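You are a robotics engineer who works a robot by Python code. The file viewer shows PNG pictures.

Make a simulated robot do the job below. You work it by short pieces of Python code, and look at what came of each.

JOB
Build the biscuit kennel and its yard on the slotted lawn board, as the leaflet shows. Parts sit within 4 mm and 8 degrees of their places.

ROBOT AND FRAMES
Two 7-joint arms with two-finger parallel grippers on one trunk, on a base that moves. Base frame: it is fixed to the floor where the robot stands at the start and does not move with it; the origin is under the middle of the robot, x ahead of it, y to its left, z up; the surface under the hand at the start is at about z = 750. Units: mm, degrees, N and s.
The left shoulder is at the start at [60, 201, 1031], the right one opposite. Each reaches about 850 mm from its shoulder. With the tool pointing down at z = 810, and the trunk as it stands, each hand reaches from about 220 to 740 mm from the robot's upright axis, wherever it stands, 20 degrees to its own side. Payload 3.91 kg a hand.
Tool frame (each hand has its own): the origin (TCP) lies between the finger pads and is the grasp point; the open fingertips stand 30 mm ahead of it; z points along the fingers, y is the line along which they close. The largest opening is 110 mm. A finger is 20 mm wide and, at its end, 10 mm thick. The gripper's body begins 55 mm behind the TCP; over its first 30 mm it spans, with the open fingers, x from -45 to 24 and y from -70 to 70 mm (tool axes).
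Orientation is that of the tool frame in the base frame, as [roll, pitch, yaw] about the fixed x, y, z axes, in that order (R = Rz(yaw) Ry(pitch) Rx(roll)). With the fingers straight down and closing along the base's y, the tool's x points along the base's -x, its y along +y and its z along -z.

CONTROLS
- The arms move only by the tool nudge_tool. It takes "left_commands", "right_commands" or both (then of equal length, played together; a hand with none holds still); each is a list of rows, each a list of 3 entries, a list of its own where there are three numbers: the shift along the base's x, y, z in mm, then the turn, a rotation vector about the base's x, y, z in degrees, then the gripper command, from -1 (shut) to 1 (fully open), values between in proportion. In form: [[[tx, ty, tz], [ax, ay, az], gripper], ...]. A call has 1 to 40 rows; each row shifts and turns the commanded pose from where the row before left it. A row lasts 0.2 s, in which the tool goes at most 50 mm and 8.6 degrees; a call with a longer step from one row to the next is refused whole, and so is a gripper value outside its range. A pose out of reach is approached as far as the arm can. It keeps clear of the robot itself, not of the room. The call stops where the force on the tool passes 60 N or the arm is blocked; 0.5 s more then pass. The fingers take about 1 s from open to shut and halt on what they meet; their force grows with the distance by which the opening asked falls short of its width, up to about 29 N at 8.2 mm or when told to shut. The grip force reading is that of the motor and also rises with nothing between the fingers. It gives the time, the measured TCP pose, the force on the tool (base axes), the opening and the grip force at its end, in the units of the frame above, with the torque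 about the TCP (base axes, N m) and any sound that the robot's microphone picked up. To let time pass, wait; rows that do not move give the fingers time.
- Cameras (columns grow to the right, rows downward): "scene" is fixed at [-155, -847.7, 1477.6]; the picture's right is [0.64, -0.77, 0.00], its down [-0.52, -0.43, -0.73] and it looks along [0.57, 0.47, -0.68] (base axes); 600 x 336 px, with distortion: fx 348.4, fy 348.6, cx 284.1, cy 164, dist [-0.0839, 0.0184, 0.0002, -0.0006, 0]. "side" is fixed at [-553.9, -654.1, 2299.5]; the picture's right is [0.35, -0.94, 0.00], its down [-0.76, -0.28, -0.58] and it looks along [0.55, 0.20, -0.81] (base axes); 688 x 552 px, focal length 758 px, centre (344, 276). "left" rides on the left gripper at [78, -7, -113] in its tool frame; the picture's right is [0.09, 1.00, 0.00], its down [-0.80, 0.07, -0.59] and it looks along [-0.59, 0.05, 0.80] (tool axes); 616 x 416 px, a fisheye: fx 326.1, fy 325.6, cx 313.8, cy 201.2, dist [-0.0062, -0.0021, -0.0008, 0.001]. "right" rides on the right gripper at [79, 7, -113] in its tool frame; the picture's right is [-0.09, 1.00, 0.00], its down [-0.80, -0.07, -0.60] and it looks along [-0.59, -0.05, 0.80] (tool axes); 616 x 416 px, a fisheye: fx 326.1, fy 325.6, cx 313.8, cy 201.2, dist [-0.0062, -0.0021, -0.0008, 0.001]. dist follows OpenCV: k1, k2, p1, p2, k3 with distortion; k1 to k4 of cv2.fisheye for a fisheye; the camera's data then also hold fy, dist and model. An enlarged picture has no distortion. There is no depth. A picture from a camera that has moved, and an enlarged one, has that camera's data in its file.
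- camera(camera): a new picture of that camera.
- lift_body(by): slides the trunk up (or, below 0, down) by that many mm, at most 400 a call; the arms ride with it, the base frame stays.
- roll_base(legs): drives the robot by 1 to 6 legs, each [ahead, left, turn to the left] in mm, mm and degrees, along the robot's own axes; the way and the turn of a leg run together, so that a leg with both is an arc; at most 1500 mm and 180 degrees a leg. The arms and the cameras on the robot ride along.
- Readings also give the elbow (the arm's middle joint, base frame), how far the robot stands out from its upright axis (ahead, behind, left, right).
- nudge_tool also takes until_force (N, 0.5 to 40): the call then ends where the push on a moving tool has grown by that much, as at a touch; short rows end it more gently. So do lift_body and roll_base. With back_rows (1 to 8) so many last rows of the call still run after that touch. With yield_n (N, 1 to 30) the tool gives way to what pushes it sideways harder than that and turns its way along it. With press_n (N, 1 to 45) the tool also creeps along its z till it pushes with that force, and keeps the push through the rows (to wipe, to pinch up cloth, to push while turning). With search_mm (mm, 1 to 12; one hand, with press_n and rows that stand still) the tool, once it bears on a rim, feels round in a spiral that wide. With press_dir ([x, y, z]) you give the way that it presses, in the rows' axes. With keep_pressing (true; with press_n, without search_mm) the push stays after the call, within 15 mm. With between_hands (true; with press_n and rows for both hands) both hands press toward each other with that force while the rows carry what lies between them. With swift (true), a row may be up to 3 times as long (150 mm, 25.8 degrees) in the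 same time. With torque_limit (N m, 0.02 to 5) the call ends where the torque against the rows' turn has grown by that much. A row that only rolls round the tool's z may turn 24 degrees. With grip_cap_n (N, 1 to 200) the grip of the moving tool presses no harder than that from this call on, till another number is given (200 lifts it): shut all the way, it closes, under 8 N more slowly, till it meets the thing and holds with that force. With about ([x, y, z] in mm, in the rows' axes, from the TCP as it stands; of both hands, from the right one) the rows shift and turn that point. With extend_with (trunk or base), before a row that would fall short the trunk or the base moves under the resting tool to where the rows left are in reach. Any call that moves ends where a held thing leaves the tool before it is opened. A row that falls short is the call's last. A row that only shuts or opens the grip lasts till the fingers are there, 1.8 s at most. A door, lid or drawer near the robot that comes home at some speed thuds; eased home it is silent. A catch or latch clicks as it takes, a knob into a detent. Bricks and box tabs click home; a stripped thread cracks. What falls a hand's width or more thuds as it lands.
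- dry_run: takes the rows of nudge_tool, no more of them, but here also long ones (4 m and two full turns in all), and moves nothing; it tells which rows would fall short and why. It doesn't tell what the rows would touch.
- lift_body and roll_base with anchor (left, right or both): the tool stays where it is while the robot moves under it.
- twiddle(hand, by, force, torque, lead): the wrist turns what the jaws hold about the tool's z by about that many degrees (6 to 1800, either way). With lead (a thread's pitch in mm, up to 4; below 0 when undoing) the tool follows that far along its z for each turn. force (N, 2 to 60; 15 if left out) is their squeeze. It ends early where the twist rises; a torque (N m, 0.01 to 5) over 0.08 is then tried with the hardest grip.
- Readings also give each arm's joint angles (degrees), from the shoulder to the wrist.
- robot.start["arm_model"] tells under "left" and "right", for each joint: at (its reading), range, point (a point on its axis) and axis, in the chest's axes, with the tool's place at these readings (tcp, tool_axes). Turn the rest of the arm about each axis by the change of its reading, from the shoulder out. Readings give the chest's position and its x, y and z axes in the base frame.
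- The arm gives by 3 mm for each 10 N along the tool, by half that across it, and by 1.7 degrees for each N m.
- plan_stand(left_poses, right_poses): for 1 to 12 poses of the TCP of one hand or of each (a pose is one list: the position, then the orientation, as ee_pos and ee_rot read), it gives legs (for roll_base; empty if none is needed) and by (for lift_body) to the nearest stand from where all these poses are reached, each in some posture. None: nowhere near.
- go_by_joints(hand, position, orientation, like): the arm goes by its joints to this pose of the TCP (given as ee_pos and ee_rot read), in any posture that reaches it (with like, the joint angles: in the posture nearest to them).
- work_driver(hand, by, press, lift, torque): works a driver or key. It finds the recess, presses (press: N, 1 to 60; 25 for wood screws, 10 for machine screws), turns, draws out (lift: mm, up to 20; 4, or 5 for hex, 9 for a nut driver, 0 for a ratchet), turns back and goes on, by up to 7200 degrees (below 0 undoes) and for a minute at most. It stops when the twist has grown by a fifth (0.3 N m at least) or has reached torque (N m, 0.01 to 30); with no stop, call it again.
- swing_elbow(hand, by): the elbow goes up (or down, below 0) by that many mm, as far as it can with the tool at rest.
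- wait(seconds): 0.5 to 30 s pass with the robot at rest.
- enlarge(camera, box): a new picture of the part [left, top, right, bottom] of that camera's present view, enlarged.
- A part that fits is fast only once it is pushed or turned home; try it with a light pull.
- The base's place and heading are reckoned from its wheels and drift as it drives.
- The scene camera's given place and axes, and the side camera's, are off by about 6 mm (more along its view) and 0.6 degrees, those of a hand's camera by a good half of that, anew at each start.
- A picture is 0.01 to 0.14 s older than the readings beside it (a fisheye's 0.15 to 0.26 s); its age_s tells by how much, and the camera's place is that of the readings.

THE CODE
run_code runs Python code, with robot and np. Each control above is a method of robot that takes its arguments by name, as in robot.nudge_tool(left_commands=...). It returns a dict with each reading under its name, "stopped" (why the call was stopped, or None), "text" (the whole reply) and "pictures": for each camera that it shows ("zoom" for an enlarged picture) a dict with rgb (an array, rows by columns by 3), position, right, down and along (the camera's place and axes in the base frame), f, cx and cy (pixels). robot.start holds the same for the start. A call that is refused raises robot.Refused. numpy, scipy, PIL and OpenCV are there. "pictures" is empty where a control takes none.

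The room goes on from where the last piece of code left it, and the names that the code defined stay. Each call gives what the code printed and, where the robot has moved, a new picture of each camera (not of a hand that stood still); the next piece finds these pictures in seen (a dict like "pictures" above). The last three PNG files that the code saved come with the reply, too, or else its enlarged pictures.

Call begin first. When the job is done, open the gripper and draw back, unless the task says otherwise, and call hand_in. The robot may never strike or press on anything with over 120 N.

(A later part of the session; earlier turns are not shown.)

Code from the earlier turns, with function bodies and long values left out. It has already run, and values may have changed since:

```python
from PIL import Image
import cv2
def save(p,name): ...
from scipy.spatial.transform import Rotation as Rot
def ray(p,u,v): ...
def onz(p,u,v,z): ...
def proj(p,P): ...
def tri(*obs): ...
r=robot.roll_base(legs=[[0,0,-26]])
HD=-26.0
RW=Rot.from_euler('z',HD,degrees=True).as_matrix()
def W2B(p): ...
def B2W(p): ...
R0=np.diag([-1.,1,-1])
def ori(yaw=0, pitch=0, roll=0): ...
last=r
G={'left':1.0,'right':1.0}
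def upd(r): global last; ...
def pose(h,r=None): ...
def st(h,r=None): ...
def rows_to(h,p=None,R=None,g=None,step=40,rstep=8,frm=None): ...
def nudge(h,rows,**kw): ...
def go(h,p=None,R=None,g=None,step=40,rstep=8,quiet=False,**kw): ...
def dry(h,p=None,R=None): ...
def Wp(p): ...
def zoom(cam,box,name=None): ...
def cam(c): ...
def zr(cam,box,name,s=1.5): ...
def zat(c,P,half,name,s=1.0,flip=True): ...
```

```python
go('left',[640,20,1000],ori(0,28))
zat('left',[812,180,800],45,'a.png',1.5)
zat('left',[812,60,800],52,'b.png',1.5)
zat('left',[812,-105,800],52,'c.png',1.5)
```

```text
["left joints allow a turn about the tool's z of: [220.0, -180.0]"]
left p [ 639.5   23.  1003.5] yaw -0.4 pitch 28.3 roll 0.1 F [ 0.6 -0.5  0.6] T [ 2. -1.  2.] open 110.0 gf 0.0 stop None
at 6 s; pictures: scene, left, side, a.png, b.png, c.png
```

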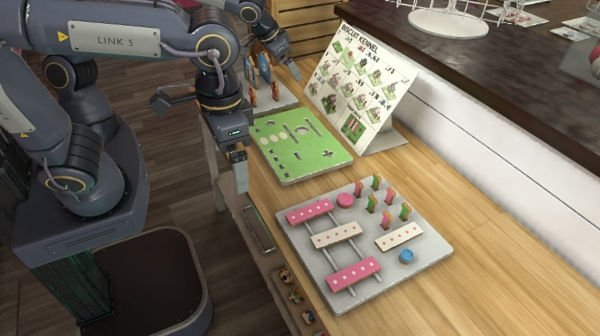

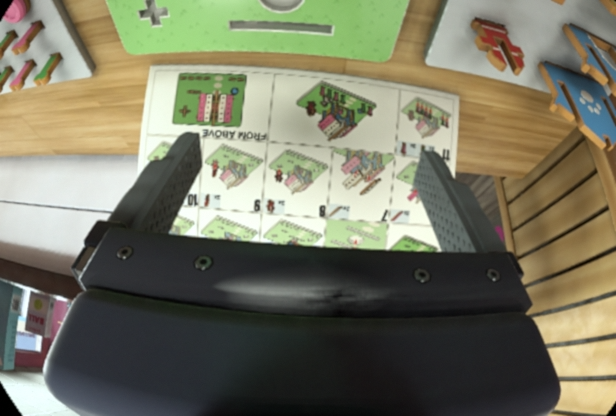

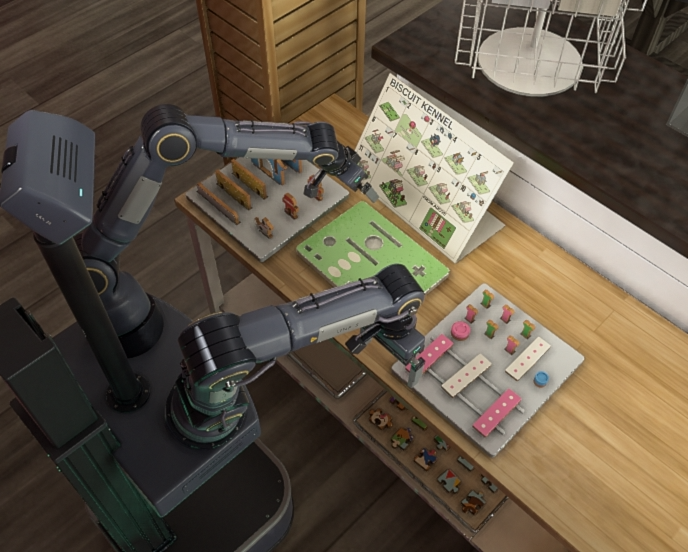

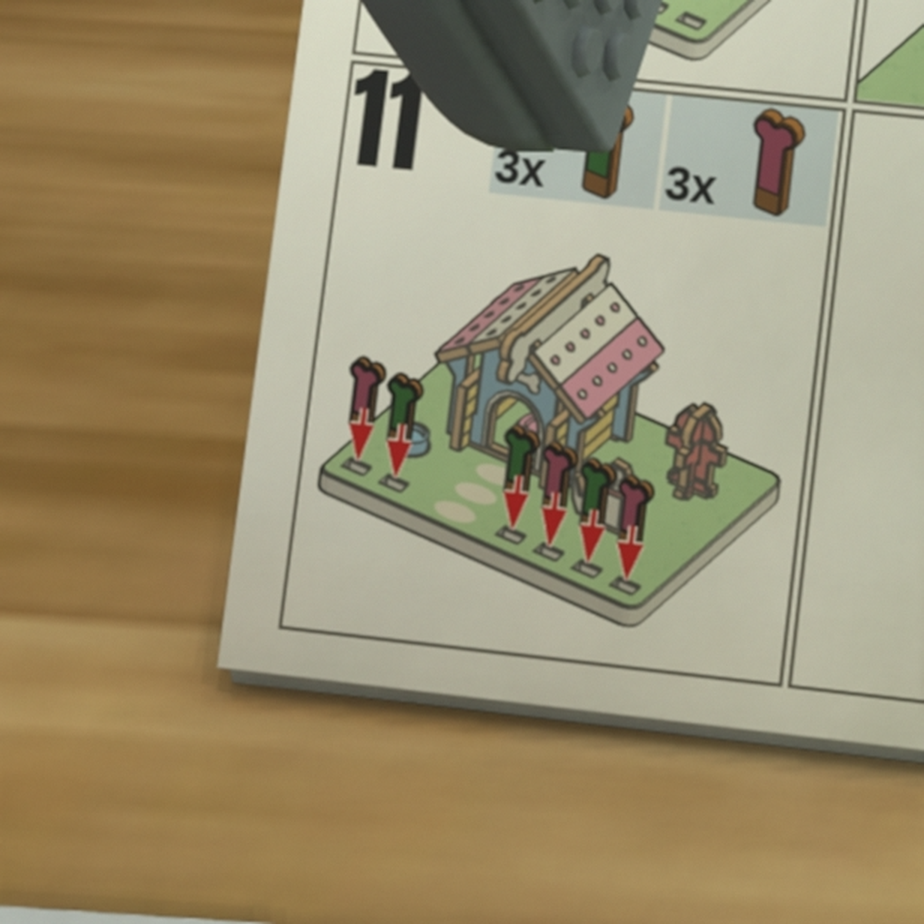

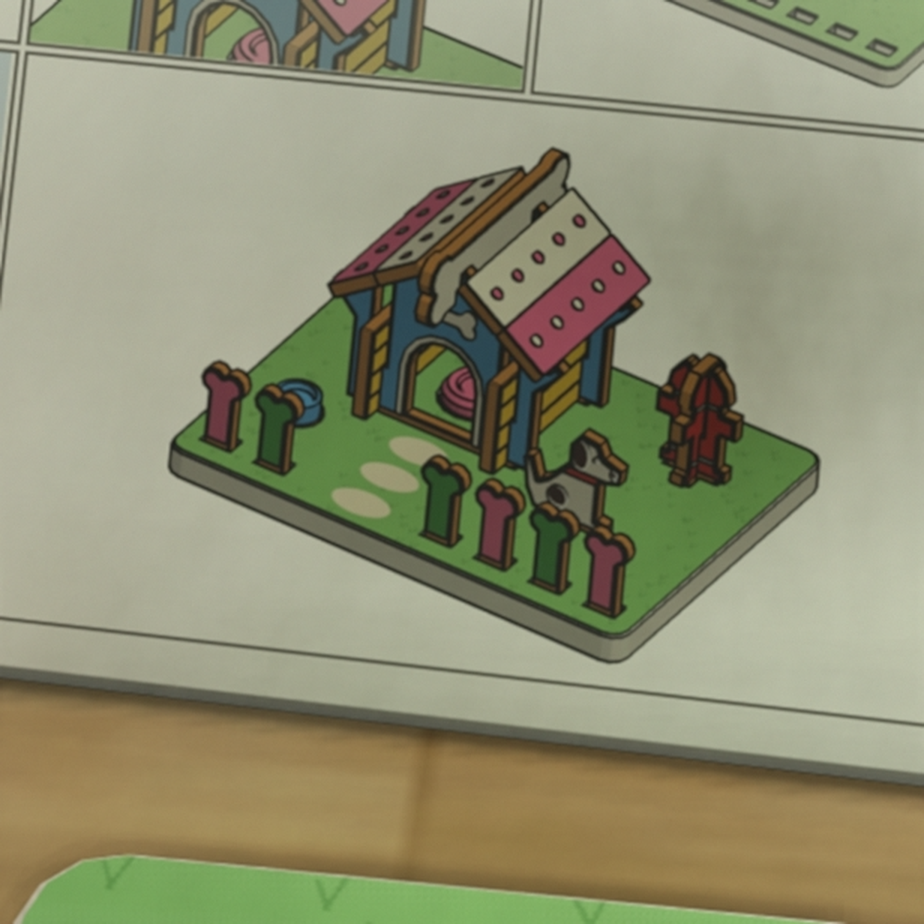

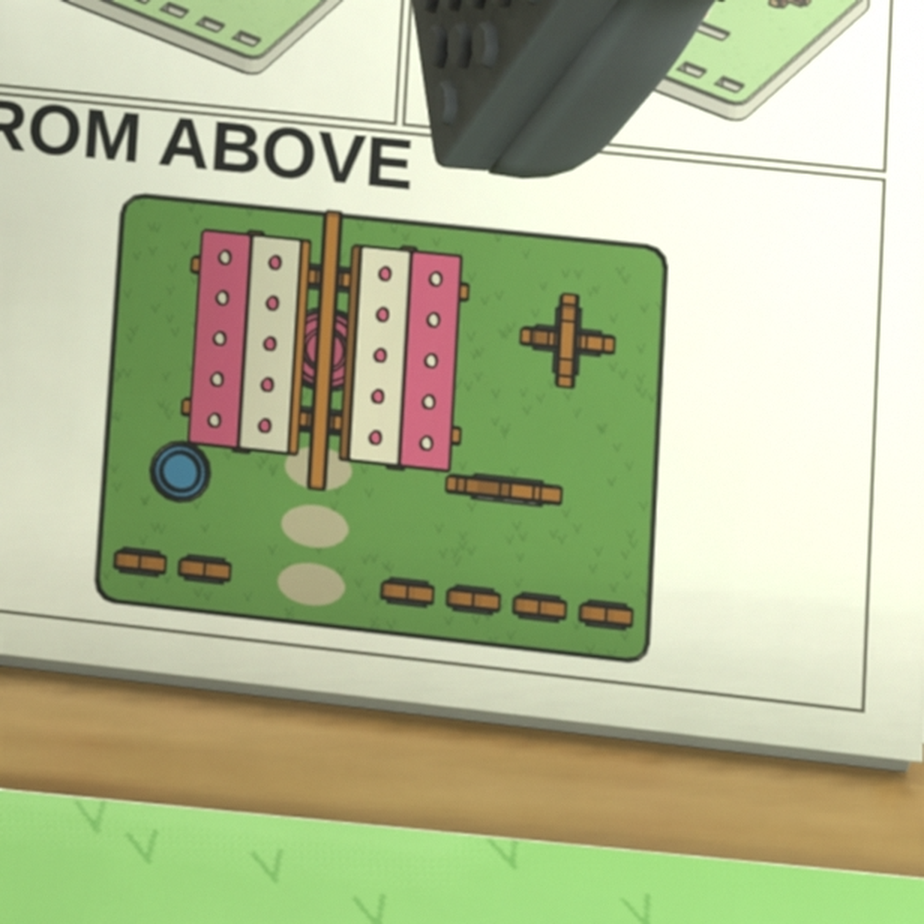

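```python
go('left',[470,60,1060],ori(0,0))
go('right',[330,-330,1060],ori(0,-35))
zs=zoom('scene',[20,160,300,336],'a.png')
zd=zoom('side',[100,300,400,552],'b.png')
```

```text
["left joints allow a turn about the tool's z of: [220.0, -200.0]"]
left p [ 470.    56.5 1058.5] yaw -0.2 pitch 0.1 roll -0.3 F [0.6 0.6 0.5] T [1. 0. 4.] open 110.0 gf 0.0 stop None
["right joints allow a turn about the tool's z of: [180.0, -180.0]"]
right p [ 330.  -329.  1059.9] yaw 0.1 pitch -35.1 roll 0.2 F [ 0.5 -1.  -0.2] T [ 1.  0. -5.] open 109.9 gf 0.0 stop None
at 10 s; pictures: scene, right, left, side, a.png, b.png
```

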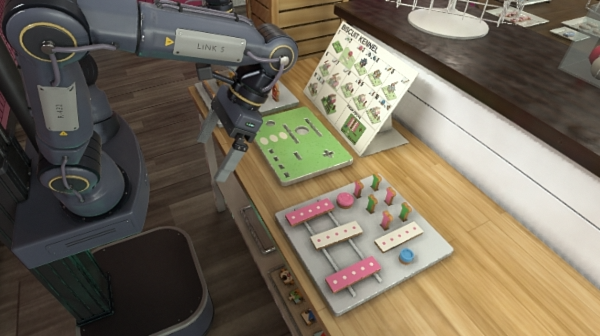

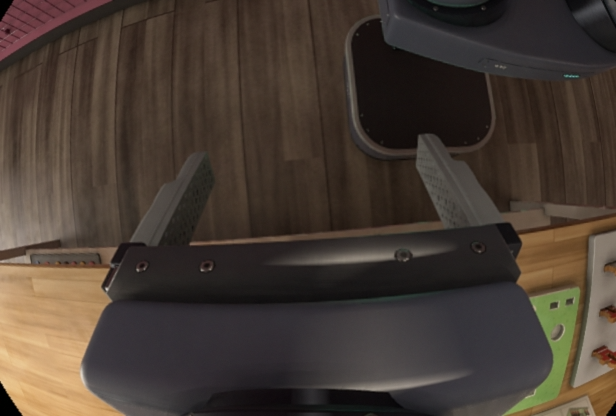

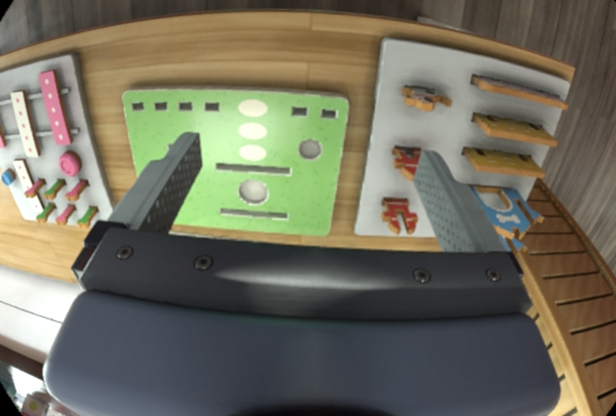

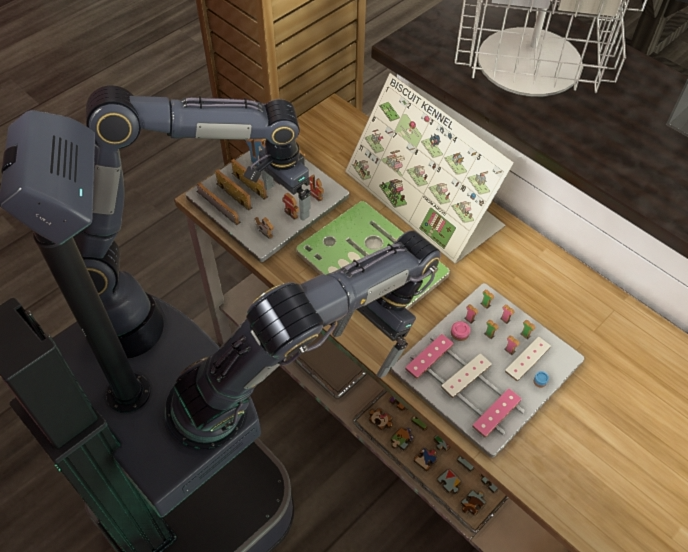

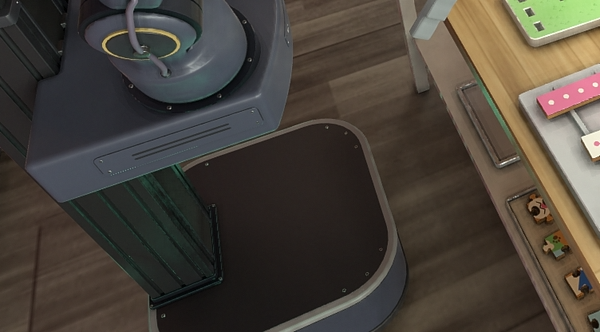

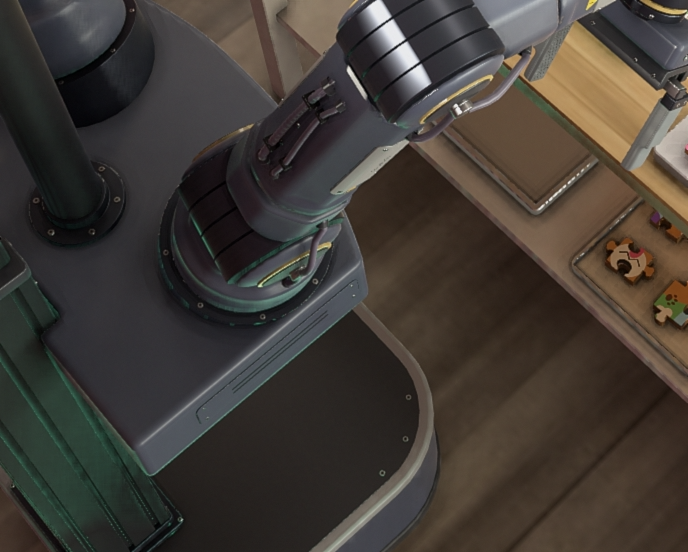

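```python
Rr=Wp(seen['right']); sdW=Wp(seen['side']); scW=Wp(seen['scene'])
print('base screw',tri((zs,381,251),(zd,408,397)),tri((zs,344,291),(zd,382,473)))
for z in (150,200,250): print(z,onz(Rr,410,160,z),onz(zd,432,400,z),onz(zs,396,220,z))
print('trunk corner',tri((zs,277,128),(zd,366,297)))
print('shelf tray corner',tri((zs,497,168),(zd,535,213)))
print('table edge',onz(sdW,177,200,750),onz(sdW,540,535,750))
```

```text
base screw (array([ 190.6, -141. ,  219.3]), array([4., 4.])) (array([ 102.6, -194.7,  224. ]), array([3.6, 3.6]))
150 [237.7 -51.3 150. ] [ 227.5 -139.9  150. ] [235.4 -48.3 150. ]
200 [242.1 -64.3 200. ] [ 217.3 -155.9  200. ] [235.3 -77.7 200. ]
250 [246.5 -77.3 250. ] [ 207.1 -172.   250. ] [ 235.2 -107.2  250. ]
trunk corner (array([ 120.6, -219.5,  780.3]), array([0.3, 0.3]))
shelf tray corner (array([484.1, -66.9, 235.6]), array([2.7, 2.7]))
table edge [401.9 474.1 750. ] [ 399.6 -762.3  750. ]
at 10 s; pictures: none, as the robot has not moved
```

```python
go('right',[380,-400,1060],ori(0,0),quiet=True)
go('left',[380,330,1060],ori(0,0),quiet=True)
r=upd(robot.roll_base(legs=[[115,0,0]])); print(r['stopped'],r['robot x, y, heading']); st('left'); st('right')
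```

```text
None [102.1, -48.3, -25.4]
left p [ 494.3  331.  1062.1] yaw 0.3 pitch -0.3 roll 0.0 F [-0.4  0.6 -1. ] T [ 1. -0.  0.] open 110.0 gf 0.1 stop None
right p [ 492.7 -398.6 1060.1] yaw -0.2 pitch 0.1 roll -0.1 F [-0.3 -0.1  1. ] T [-2.  0.  3.] open 109.9 gf 0.0 stop None
at 16 s; pictures: scene, right, left, side
```

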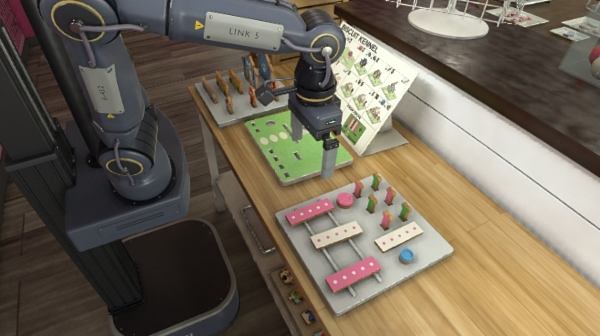

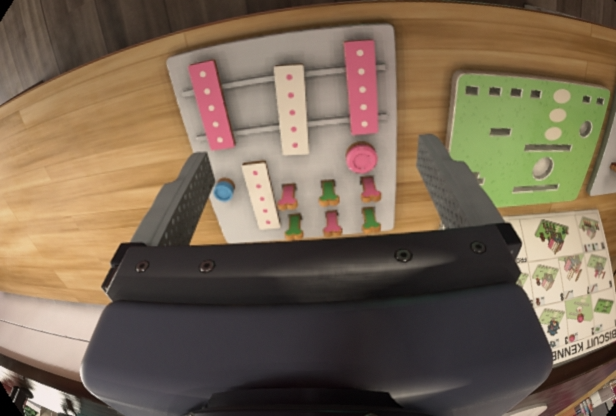

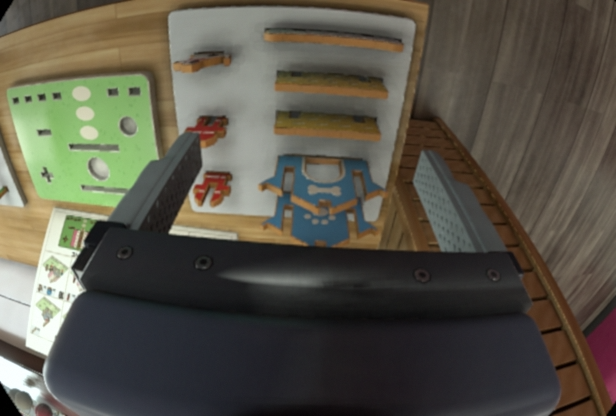

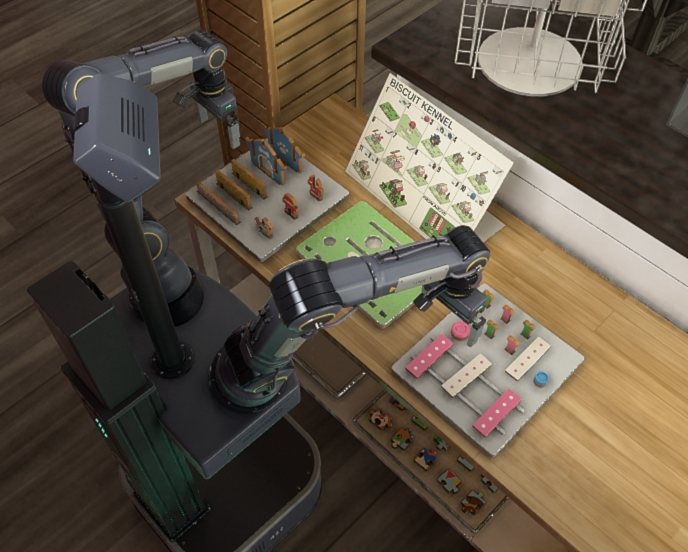

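```python
zr('left',[165,0,425,260],'a.png',1.6)
zr('right',[160,15,405,255],'b.png',1.6)
z=zoom('side',[180,115,355,265],'c.png')
```

```text
at 16 s; pictures: a.png, b.png, c.png
```

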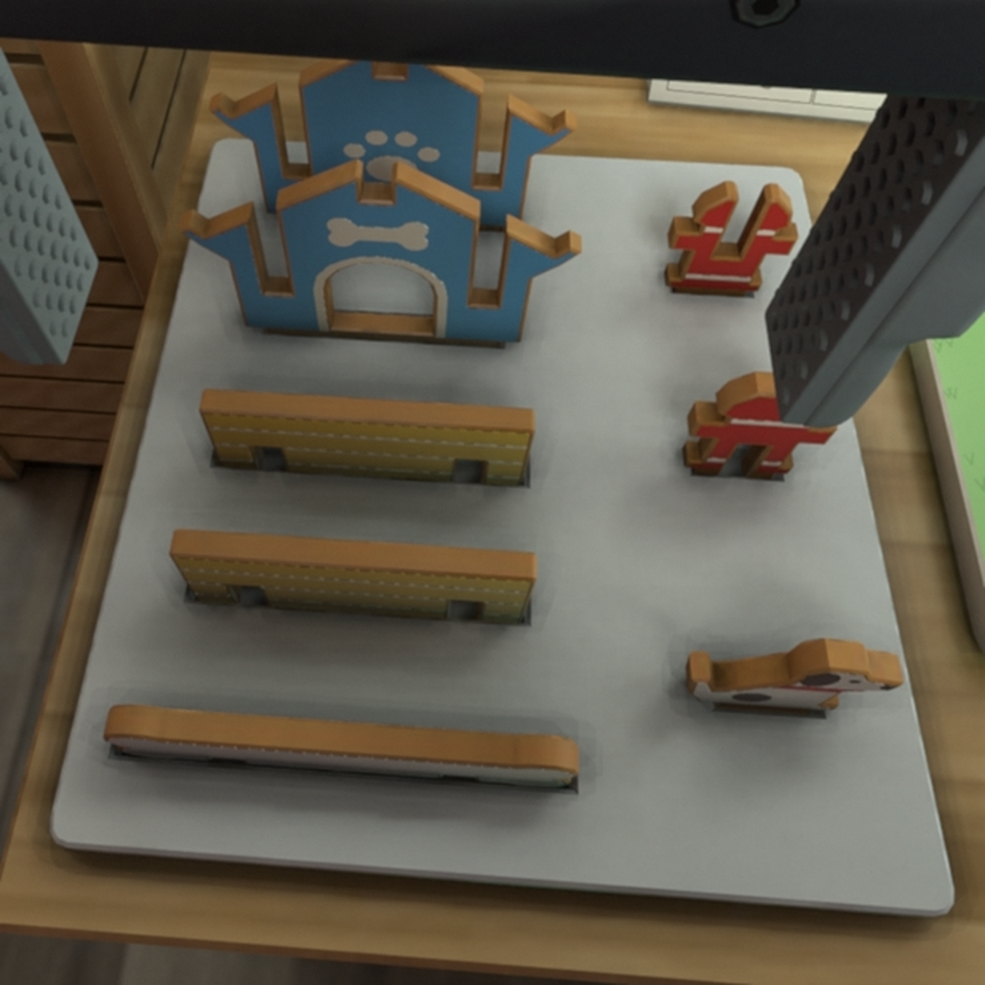

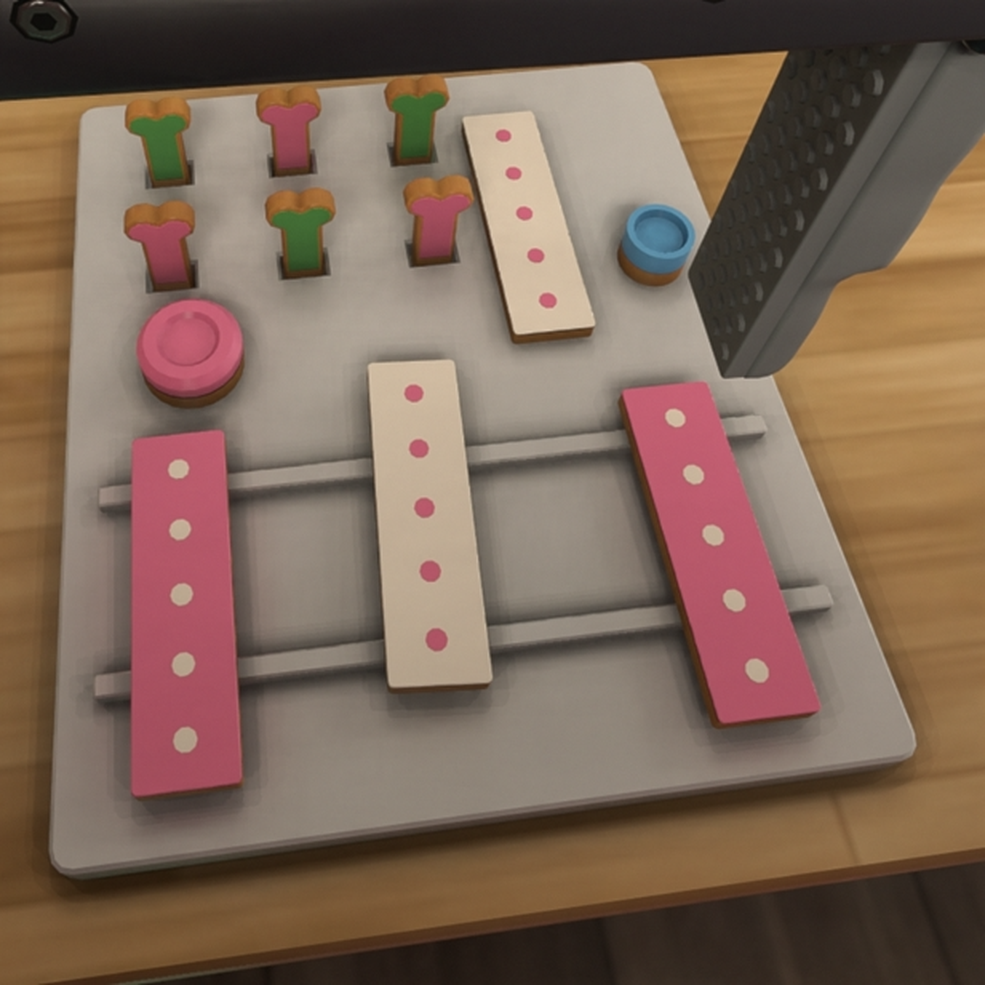

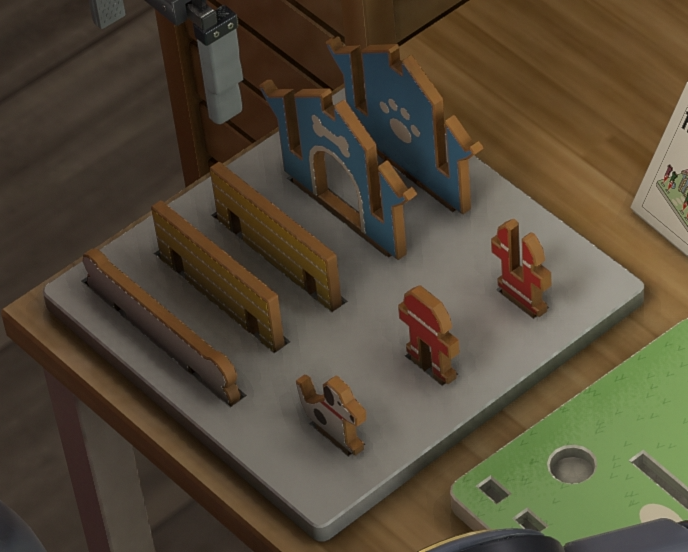

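```python
CAL={'left':np.zeros(6),'right':np.zeros(6)}
def corr(p,d=None):
    h=p['hand']; d=CAL[h] if d is None else d
    tp,tR=p['tool']; q=dict(p)
    Rd=tR@Rot.from_rotvec(d[3:6],degrees=True).as_matrix()@tR.T
    q['position']=p['raw'][0]+tR@d[:3]
    q['right'],q['down'],q['along']=[Rd@a for a in p['raw'][1:]]
    return q
def tag(p,h):
    p['hand']=h; p['tool']=pose(h); p['raw']=[np.array(p[k]) for k in('position','right','down','along')]; return p
def settle(t=0.5): return upd(robot.wait(seconds=t))
def shot(h,P,half,L=None):
    L=L or cam(h); u,v=proj(L,P)[0]
    box=[max(0,u-half),max(0,v-half),min(616,u+half),min(416,v+half)]
    return corr(tag(zoom(h,box),h))
def ortho(p,z,xr,yr,s=3):
    # top view, x up, y left
    xs=xr[1]-(np.arange(int((xr[1]-xr[0])*s))+.5)/s; ys=yr[1]-(np.arange(int((yr[1]-yr[0])*s))+.5)/s
    X,Y=np.meshgrid(xs,ys,indexing='ij')
    uv=proj(p,np.stack([X.ravel(),Y.ravel(),np.full(X.size,z)],1)).reshape(*X.shape,2).astype(np.float32)
    return cv2.remap(p['rgb'],uv[...,0]-PO,uv[...,1]-PO,cv2.INTER_CUBIC,borderValue=(0,0,0))
PO=0.0
def lookpose(h,P,dist,R,ang=16):
    # TCP position such that point P is seen 'ang' deg off tool z, between the fingers
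    c=np.array([78,-7 if h=='left' else 7,-113.]); a=np.radians(ang)
    d=np.array([-np.sin(a),-c[1]/dist,np.cos(a)])*dist
    return np.array(P)-R@(c+d)
LV=[]
C=np.array([625,-20,770.])
for yaw,pitch,roll,dist in [(0,0,0,360),(0,-15,0,340),(0,15,0,360),(-45,0,0,340),(-90,0,0,340),(-90,-15,0,340),(-90,15,0,360),(45,0,0,340),(80,0,0,340),(0,0,-20,340),(0,0,0,300)]:
    R=ori(yaw,pitch,roll); p=lookpose('left',C,dist,R)
    d=robot.dry_run(left_commands=rows_to('left',p,R)[:40])
    if 'every row' not in d['text']: print(yaw,pitch,roll,p,d['text']); continue
    go('left',p,R,quiet=True); settle(); st('left')
    LV.append(shot('left',C,150))
ims=[ortho(v,770,(490,770),(-220,160),0.9) for v in LV]
while len(ims)%3: ims.append(ims[0]*0)
Image.fromarray(np.vstack([np.hstack(ims[i:i+3]) for i in range(0,len(ims),3)])).save('a.png')
print({k:v for k,v in LV[0].items() if k!='rgb'})
```

```text
left p [ 602.9  -19.5 1001.6] yaw -0.1 pitch 0.0 roll 0.0 F [-0.1  0.6  0.1] T [1. 0. 3.] open 110.0 gf 0.1 stop None
left p [665.8 -22.3 981.5] yaw -0.1 pitch -14.7 roll -0.2 F [ 0.1 -0.5 -0.7] T [3. 1. 1.] open 110.0 gf 0.1 stop None
left p [540.8 -19.3 988.3] yaw 0.3 pitch 14.9 roll -0.1 F [ 0.5 -0.5  0. ] T [0. 1. 1.] open 110.0 gf 0.0 stop None
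left p [614.9  -6.6 985.9] yaw -44.9 pitch -0.3 roll 0.3 F [ 0.5 -0.2  0. ] T [0. 0. 3.] open 110.0 gf 0.0 stop None
left p [626.9  -4.9 983. ] yaw -90.0 pitch -0.0 roll -0.3 F [ 0.1 -0.   0.3] T [ 2.  3. -3.] open 110.0 gf 0.1 stop None
left p [622.9 -60.2 982. ] yaw -90.0 pitch -14.8 roll 0.3 F [ 0.3  0.6 -1.2] T [-1. -0.  3.] open 110.0 gf 0.0 stop None
left p [628.9  59.9 990.8] yaw -90.0 pitch 15.0 roll 0.2 F [0.4 0.2 0.1] T [ 2.  1. -1.] open 110.0 gf 0.0 stop None
left p [610.2 -30.9 980.6] yaw 45.0 pitch 0.2 roll -0.4 F [ 0.2  0.3 -0.2] T [-0.  3.  1.] open 110.0 gf 0.0 stop None
left p [623.  -33.8 982.8] yaw 79.9 pitch 0.1 roll 0.1 F [ 0.4 -0.7  0.4] T [1. 0. 2.] open 110.0 gf 0.1 stop None
left p [608.9  53.9 973. ] yaw -0.1 pitch -0.2 roll -20.0 F [ 0.2  0.7 -1.7] T [2. 1. 0.] open 110.0 gf 0.0 stop None
left p [619.1 -21.4 945.1] yaw 0.5 pitch -0.2 roll -0.0 F [-0.8 -0.2 -0.1] T [ 0.  0. -2.] open 110.0 gf 0.0 stop None
{'position': array([ 525.7,  -28.7, 1114.3]), 'right': array([-0.1,  1. ,  0. ]), 'down': array([0.8, 0.1, 0.6]), 'along': array([ 0.6,  0.1, -0.8]), 'f': 528.1, 'cx': 309.8, 'cy': 485.2, 'age_s': 0.22, 'hand': 'left', 'tool': (array([ 602.9,  -19.5, 1001.6]), array([[-1.,  0., -0.],
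       [ 0.,  1., -0.],
       [ 0., -0., -1.]])), 'raw': [array([ 525.7,  -28.7, 1114.3]), array([-0.1,  1. ,  0. ]), array([0.8, 0.1, 0.6]), array([ 0.6,  0.1, -0.8])]}
at 41 s; pictures: scene, left, side, a.png
```

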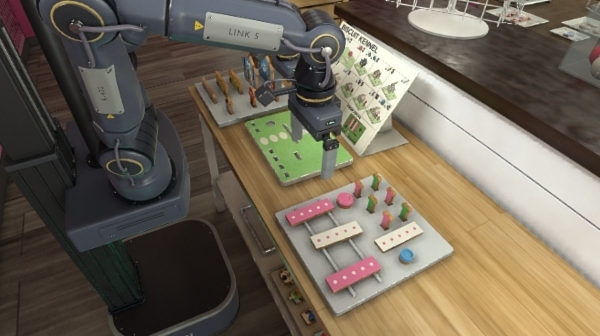

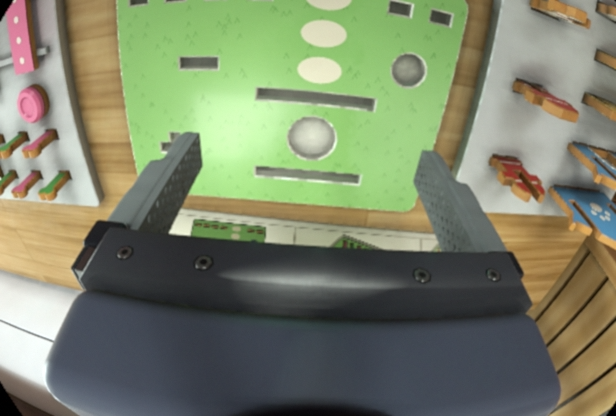

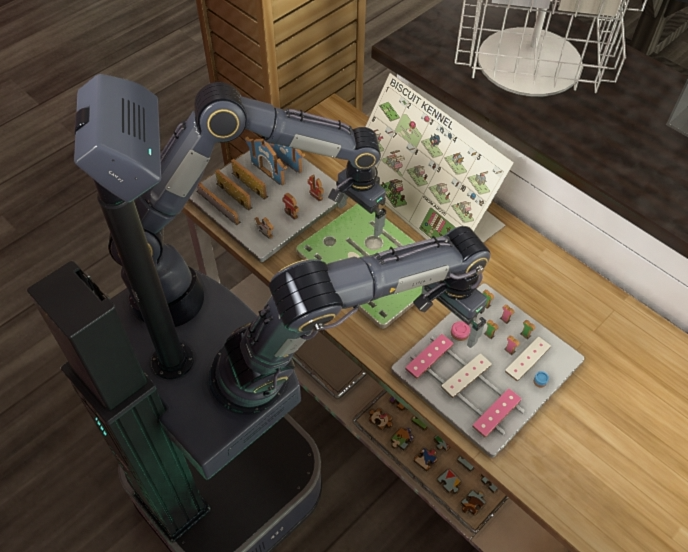

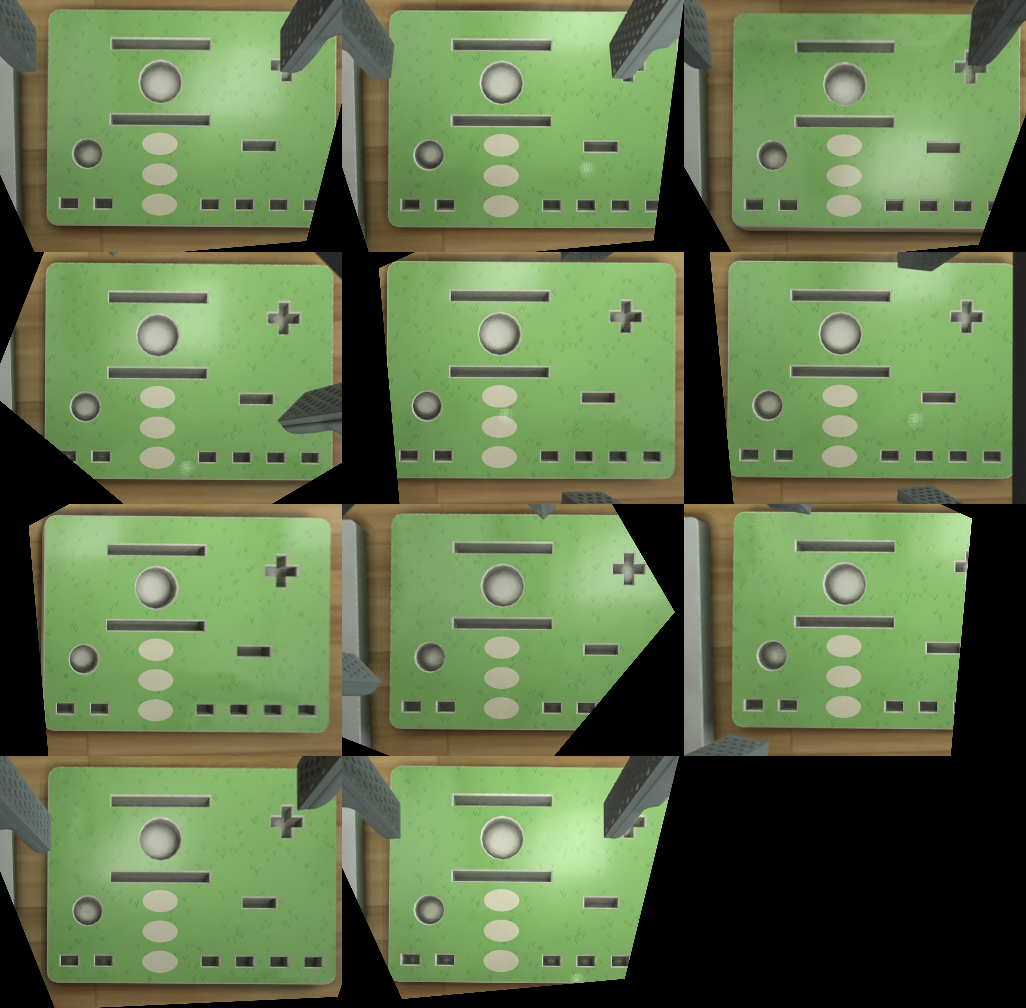

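```python
go('left',[500,150,1020],ori(0,0),quiet=True)
go('left',[480,330,1040],ori(0,0),quiet=True)
RV=[]
C=np.array([625,-40,770.])
for yaw,pitch,roll,dist in [(0,0,0,360),(0,-15,0,340),(0,15,0,360),(45,0,0,340),(90,0,0,340),(90,-15,0,340),(90,15,0,360),(-45,0,0,340),(-80,0,0,340),(0,0,20,340),(0,0,0,300)]:
    R=ori(yaw,pitch,roll); p=lookpose('right',C,dist,R)
    d=robot.dry_run(right_commands=rows_to('right',p,R)[:40])
    if 'every row' not in d['text']: print(yaw,pitch,roll,p,d['text']); continue
    go('right',p,R,quiet=True); settle()
    RV.append(shot('right',C,150))
from scipy import ndimage as ndi
from scipy.optimize import least_squares
def blobs(v,z=770,s=3):
    xr,yr=(490,770),(-240,160)
    im=ortho(v,z,xr,yr,s).astype(float)
    im=cv2.GaussianBlur(im,(0,0),1)
    g=(im[...,1]-im[...,0])/(im.sum(2)+30)
    thr=0.5*np.median(g[150:700,200:900])+0.0
    lab,n=ndi.label(ndi.binary_opening(ndi.binary_fill_holes(g<thr) if False else g<thr,iterations=2))
    out=[]
    for i in range(1,n+1):
        m=lab==i; a=m.sum()/s/s
        if 100<a<3000 and im[m].sum(1).min()>5:
            m=ndi.binary_fill_holes(m)
            ii,jj=np.nonzero(m); out.append([xr[1]-(ii.mean()+.5)/s,yr[1]-(jj.mean()+.5)/s,m.sum()/s/s,(np.ptp(ii)+1)/s,(np.ptp(jj)+1)/s])
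    return np.array(out)
print(blobs(LV[4])); print(blobs(RV[4]))
```

```text
[[ 721.4  -15.7 1715.3   15.7  113.7]
 [ 698.4 -156.4  903.    38.7   38.7]
 [ 679.1  -15.6 1919.8   50.    50. ]
 [ 636.7  -15.4 1630.8   15.3  113. ]
 [ 609.6  -15.1  784.3   25.3   39.7]
 [ 598.8   65.3  968.4   35.3   35.3]
 [ 608.  -125.7  592.1   15.    41. ]
 [ 575.8  -15.   774.3   25.    39.3]
 [ 542.1  -14.8  770.3   25.    39.7]
 [ 543.4   85.6  328.3   14.7   22.7]
 [ 543.3   47.4  328.2   14.7   22.7]
 [ 542.8  -71.2  320.    14.3   22.7]
 [ 542.6 -109.4  321.7   14.7   22.7]
 [ 542.4 -147.6  322.9   14.7   23. ]
 [ 542.2 -185.8  320.8   15.    23. ]]
[[ 719.4  -17.7 1679.    15.7  111. ]
 [ 678.2  -17.6 1876.1   49.3   49.3]
 [ 636.8  -17.1 1643.7   15.7  111. ]
 [ 610.4  -16.8  777.4   25.3   39. ]
 [ 600.    61.5  960.6   35.3   35. ]
 [ 608.4 -125.2  587.9   15.    40.3]
 [ 577.2  -16.5  762.9   25.    39. ]
 [ 544.2  -16.2  764.6   25.    39.3]
 [ 546.1   81.7  332.2   15.    22.7]
 [ 545.7   44.4  329.2   15.    22.7]
 [ 544.7  -71.6  327.8   14.7   22.7]
 [ 544.3 -109.   329.2   14.7   22.7]
 [ 544.  -146.5  325.8   14.7   22.3]]
at 71 s; pictures: scene, right, left, side, 143_zoom.png, 148_zoom.png, 153_zoom.png
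```

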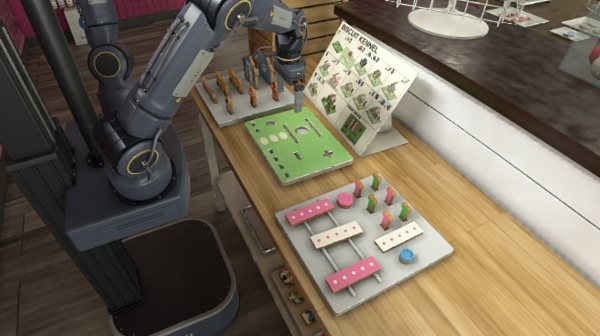

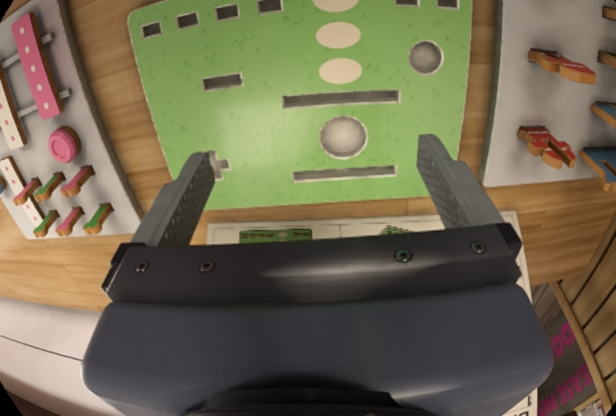

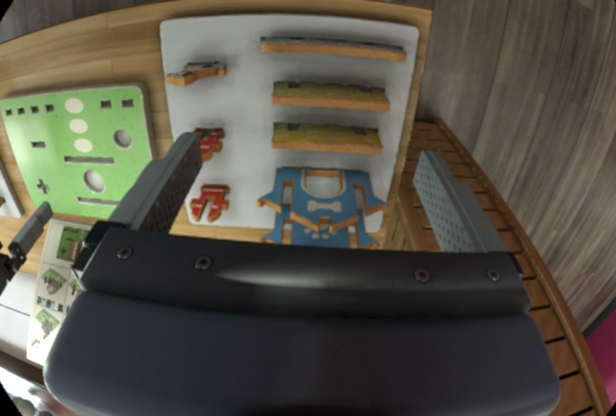

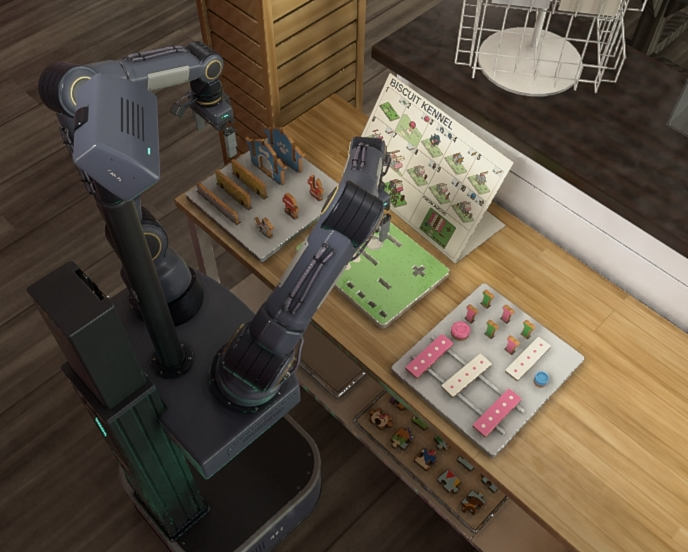

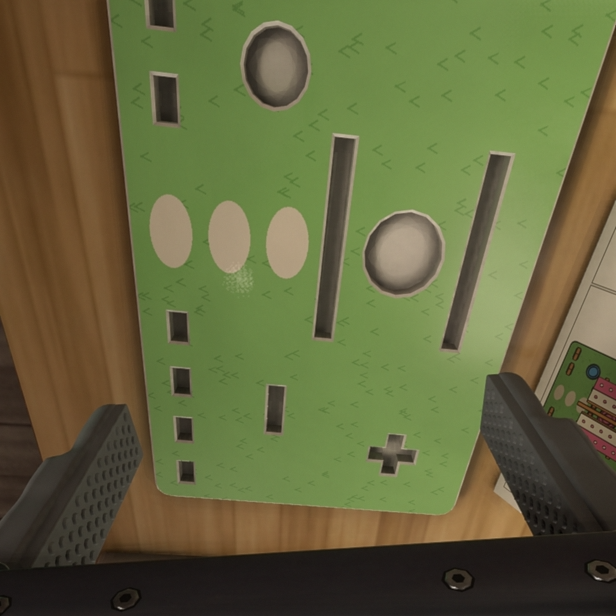

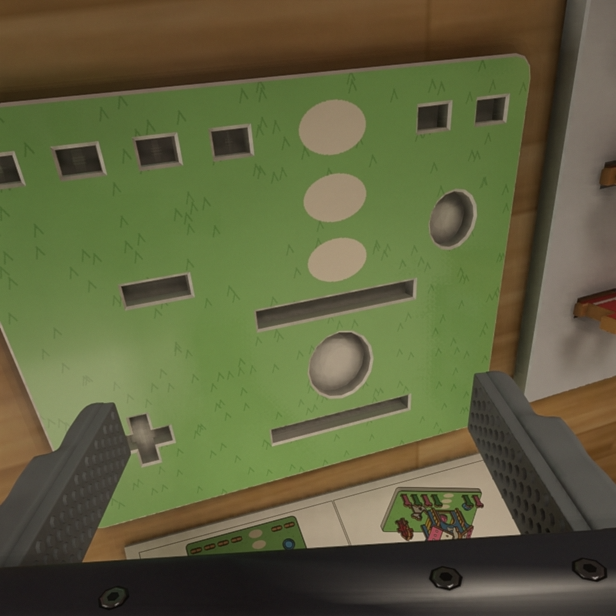

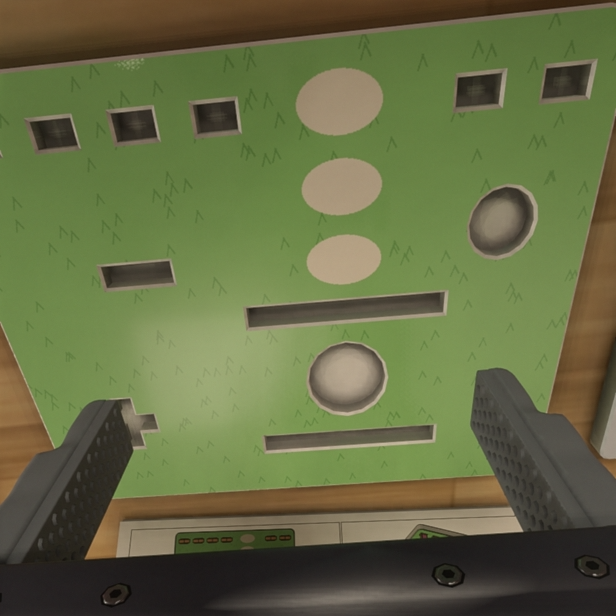

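```python
F0=blobs(LV[4]); names=['back','cross','bed','front','st1','bowl','dog','st2','st3','f1','f2','f3','f4','f5','f6']
def getobs(V):
    O=[]
    for k,v in enumerate(V):
        v0=corr(v,np.zeros(6))
        for b in blobs(v0):
            d=np.linalg.norm(F0[:,:2]-b[:2],axis=1); j=d.argmin()
            if d[j]<10 and abs(b[2]/F0[j,2]-1)<0.1 and abs(b[3]-F0[j,3])<2.5 and abs(b[4]-F0[j,4])<3.5:
                O.append((k,j,*proj(v0,[b[0],b[1],770])[0]))
    return O
OL,OR=getobs(LV),getobs(RV); print(len(OL),len(OR))
def fit(V,O):
    def res(x):
        d=x[:6]; P=x[7:].reshape(-1,2); z=x[6]
        Vc=[corr(v,d) for v in V]
        r=[onz(Vc[k],u,w,z)[:2]-P[j] for k,j,u,w in O]
        return np.concatenate([np.ravel(r),d[:3]/3*0.3,d[3:]/0.35*0.3])
    x0=np.r_[np.zeros(6),770,F0[:,:2].ravel()]
    s=least_squares(res,x0,loss='soft_l1',f_scale=0.7)
    r=s.fun[:-6].reshape(-1,2); ks=np.array([o[0] for o in O])
    print('d',np.round(s.x[:6],2).tolist(),'z',s.x[6],'rms',r.std())
    print([np.round(r[ks==k].mean(0),1).tolist() for k in range(len(V))])
    return s.x
xl=fit(LV,OL); xr_=fit(RV,OR)
for n,a,b in zip(names,xl[7:].reshape(-1,2),xr_[7:].reshape(-1,2)): print(n,a,b,a-b)
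```

```text
146 145
d [-0.42, -0.18, 1.96, -0.2, -0.37, -0.32] z 771.0917972531736 rms 0.6541482070490929
[[1.1, -0.3], [-0.2, 0.3], [-0.7, -0.8], [0.2, 0.5], [0.3, -1.3], [0.7, 0.4], [-1.4, 0.4], [-0.2, 0.5], [-0.0, 0.2], [-0.3, -0.2], [0.3, -0.3]]
d [0.87, 5.46, 0.33, 0.54, -0.24, 1.11] z 771.1402556841313 rms 0.6518949398569368
[[-0.3, 1.0], [-0.1, -0.2], [-0.9, -0.3], [-0.3, 1.0], [-0.2, 0.3], [0.1, -0.5], [1.4, 0.4], [0.7, -0.3], [0.2, 0.1], [1.3, -0.2], [-0.4, -0.8]]
back [721.7 -16.7] [719.1 -20.1] [2.6 3.4]
cross [ 699.5 -155.9] [ 694.5 -156.3] [5.  0.5]
bed [679.7 -16.3] [678.  -18.8] [1.6 2.5]
front [637.7 -16.2] [637.  -17.8] [0.7 1.6]
st1 [611. -16.] [610.7 -17. ] [0.3 1. ]
bowl [599.9  63.7] [601.7  61.4] [-1.7  2.2]
dog [ 609.6 -125.7] [ 606.9 -124.8] [ 2.7 -0.9]
st2 [577.4 -15.9] [577.7 -16.1] [-0.3  0.2]
st3 [544.  -15.8] [545.  -15.3] [-0.9 -0.6]
f1 [545.   83.7] [548.2  82.4] [-3.2  1.3]
f2 [545.1  45.8] [547.5  45.3] [-2.4  0.5]
f3 [544.9 -71.8] [544.5 -70.4] [ 0.4 -1.5]
f4 [ 544.9 -109.8] [ 543.5 -107.7] [ 1.4 -2.1]
f5 [ 544.9 -147.6] [ 542.6 -145. ] [ 2.3 -2.6]
f6 [ 544.8 -185.4] [ 541.3 -182.6] [ 3.5 -2.8]
at 71 s; pictures: none, as the robot has not moved
```

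```python
def nopic(): Image.new('RGB',(8,8)).save('n.png')
C=np.array([625,-40,770.])
for p,yaw in [([600,-150,960],0),([500,-150,960],0),([500,60,960],0),([610,60,960],0),([560,-40,900],0),([560,-40,1080],0),([600,-120,900],90),([650,0,1000],90),([560,-120,1000],90)]:
    go('right',p,ori(yaw),quiet=True); settle(); RV.append(shot('right',C,190))
go('right',[500,-200,1040],ori(0),quiet=True); go('right',[520,-400,1040],ori(0),quiet=True)
for p,yaw in [([600,110,990],0),([500,110,960],0),([500,-110,960],0),([610,-110,960],0),([560,-20,900],0),([560,-20,1080],0),([600,60,900],-90),([650,-60,1000],-90),([560,60,1000],-90)]:
    go('left',p,ori(yaw),quiet=True); settle(); LV.append(shot('left',C,190))
OL,OR=getobs(LV),getobs(RV); print(len(OL),len(OR))
xl=fit(LV,OL); xr_=fit(RV,OR)
for n,a,b in zip(names,xl[7:].reshape(-1,2),xr_[7:].reshape(-1,2)): print(n,a,b,a-b)
nopic()
```

```text
240 246
d [0.34, 2.08, -0.09, 0.09, -0.41, -0.03] z 771.1511677581699 rms 0.7195841193427157
[[1.3, -0.5], [-0.0, 0.2], [-0.5, -0.9], [0.4, 0.3], [0.5, -1.5], [0.9, 0.2], [-1.4, 0.2], [-0.1, 0.4], [-0.0, 0.1], [-0.1, -0.3], [0.4, -0.1], [-0.5, -0.4], [3.5, -0.3], [0.0, 0.9], [1.1, -0.4], [-0.7, 0.1], [-0.8, 1.0], [-1.1, 0.7], [-0.4, -0.0], [0.3, 0.5]]
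d [4.73, 0.56, -5.59, 0.09, -0.53, -0.19] z 771.2982993903075 rms 0.6886116220184932
[[-0.4, 1.1], [-0.3, -0.1], [-0.9, -0.3], [-0.3, 1.0], [-0.2, 0.6], [0.1, -0.3], [1.4, 0.5], [0.4, -0.3], [-0.1, 0.3], [1.1, -0.3], [-0.9, -1.4], [0.5, 0.9], [-0.3, -0.9], [-0.1, -0.2], [0.1, -0.1], [0.6, 0.2], [0.8, -0.0], [-0.9, 0.0], [1.0, -0.2], [-0.6, -1.1]]
back [722.3 -17. ] [720.8 -17.7] [1.5 0.8]
cross [ 699.5 -157.1] [ 698.  -157.3] [1.4 0.1]
bed [680.  -16.2] [678.8 -17.4] [1.2 1.1]
front [637.7 -16. ] [636.9 -17.4] [0.8 1.4]
st1 [610.7 -15.6] [610. -17.] [0.8 1.4]
bowl [600.1  64.5] [599.1  62.7] [1.  1.7]
dog [ 609.1 -126.3] [ 608.4 -127.1] [0.7 0.8]
st2 [577.  -15.4] [576.4 -16.9] [0.6 1.5]
st3 [543.5 -15.2] [542.9 -16.8] [0.5 1.6]
f1 [544.9  84.9] [544.2  83. ] [0.7 1.9]
f2 [544.7  46.8] [544.1  45. ] [0.6 1.8]
f3 [544.1 -71.6] [543.7 -72.9] [0.4 1.3]
f4 [ 543.8 -109.8] [ 543.5 -110.9] [0.3 1. ]
f5 [ 543.6 -148.1] [ 543.3 -148.8] [0.2 0.7]
f6 [ 543.3 -186.4] [ 543.1 -186.7] [0.2 0.3]
at 114 s; pictures: scene, right, left, side, n.png
```

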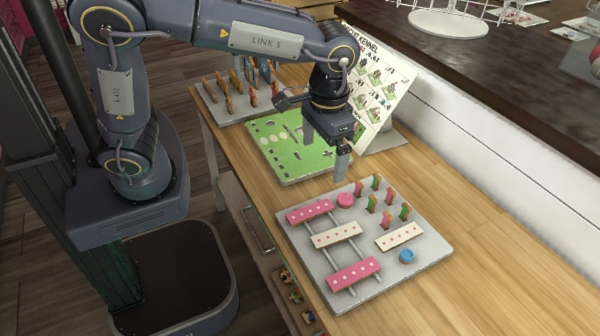

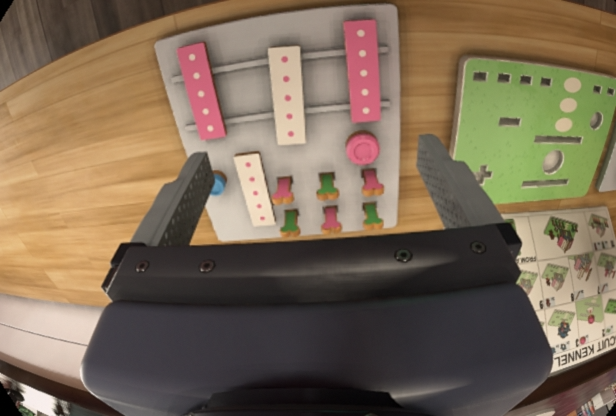

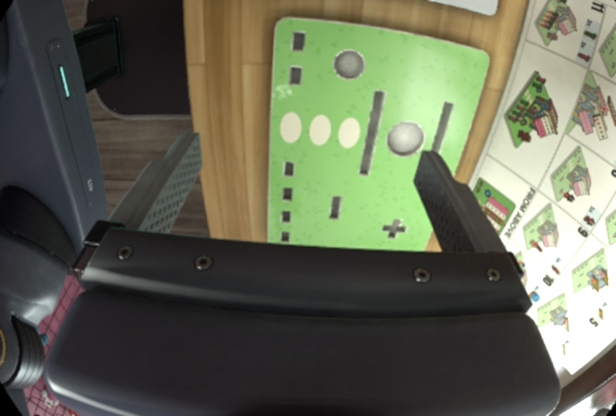

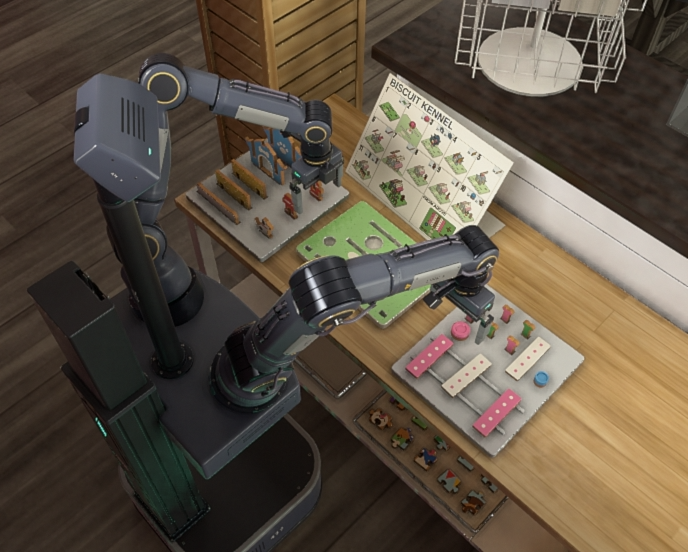

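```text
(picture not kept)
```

```python
CAL['left']=xl[:6].copy(); CAL['right']=xr_[:6].copy()
def draw(p,segs=(),pts=(),s=1,flip=True,col=(255,0,0)):
    im=cv2.resize(p['rgb'],None,fx=s,fy=s,interpolation=cv2.INTER_CUBIC).copy()
    for sg in segs:
        uv=(proj(p,sg)+0.5)*s-0.5
        cv2.polylines(im,[np.round(uv*16).astype(np.int32)],False,col,1,cv2.LINE_AA,4)
    for P in pts:
        uv=(proj(p,P)[0]+0.5)*s-0.5; cv2.circle(im,tuple(np.round(uv*16).astype(int).tolist()),40,(0,255,255),1,cv2.LINE_AA,4)
    return im[::-1,::-1].copy() if flip else im
def T2W(h,P,ps=None):
    tp,tR=ps or pose(h); return tp+np.array(P,float)@tR.T
settle()
ims=[]
for h in('left','right'):
    row=[]
    for sg in(1,-1):
        p=shot(h,T2W(h,[0,55*sg,20]),52)
        row.append(draw(p,[T2W(h,[[10,55*sg,0],[10,55*sg,30],[-10,55*sg,30],[-10,55*sg,0]])],s=0.8))
    ims.append(np.hstack(row))
Image.fromarray(np.vstack(ims)).save('a.png')
```

```text
at 115 s; pictures: scene, side, a.png
```

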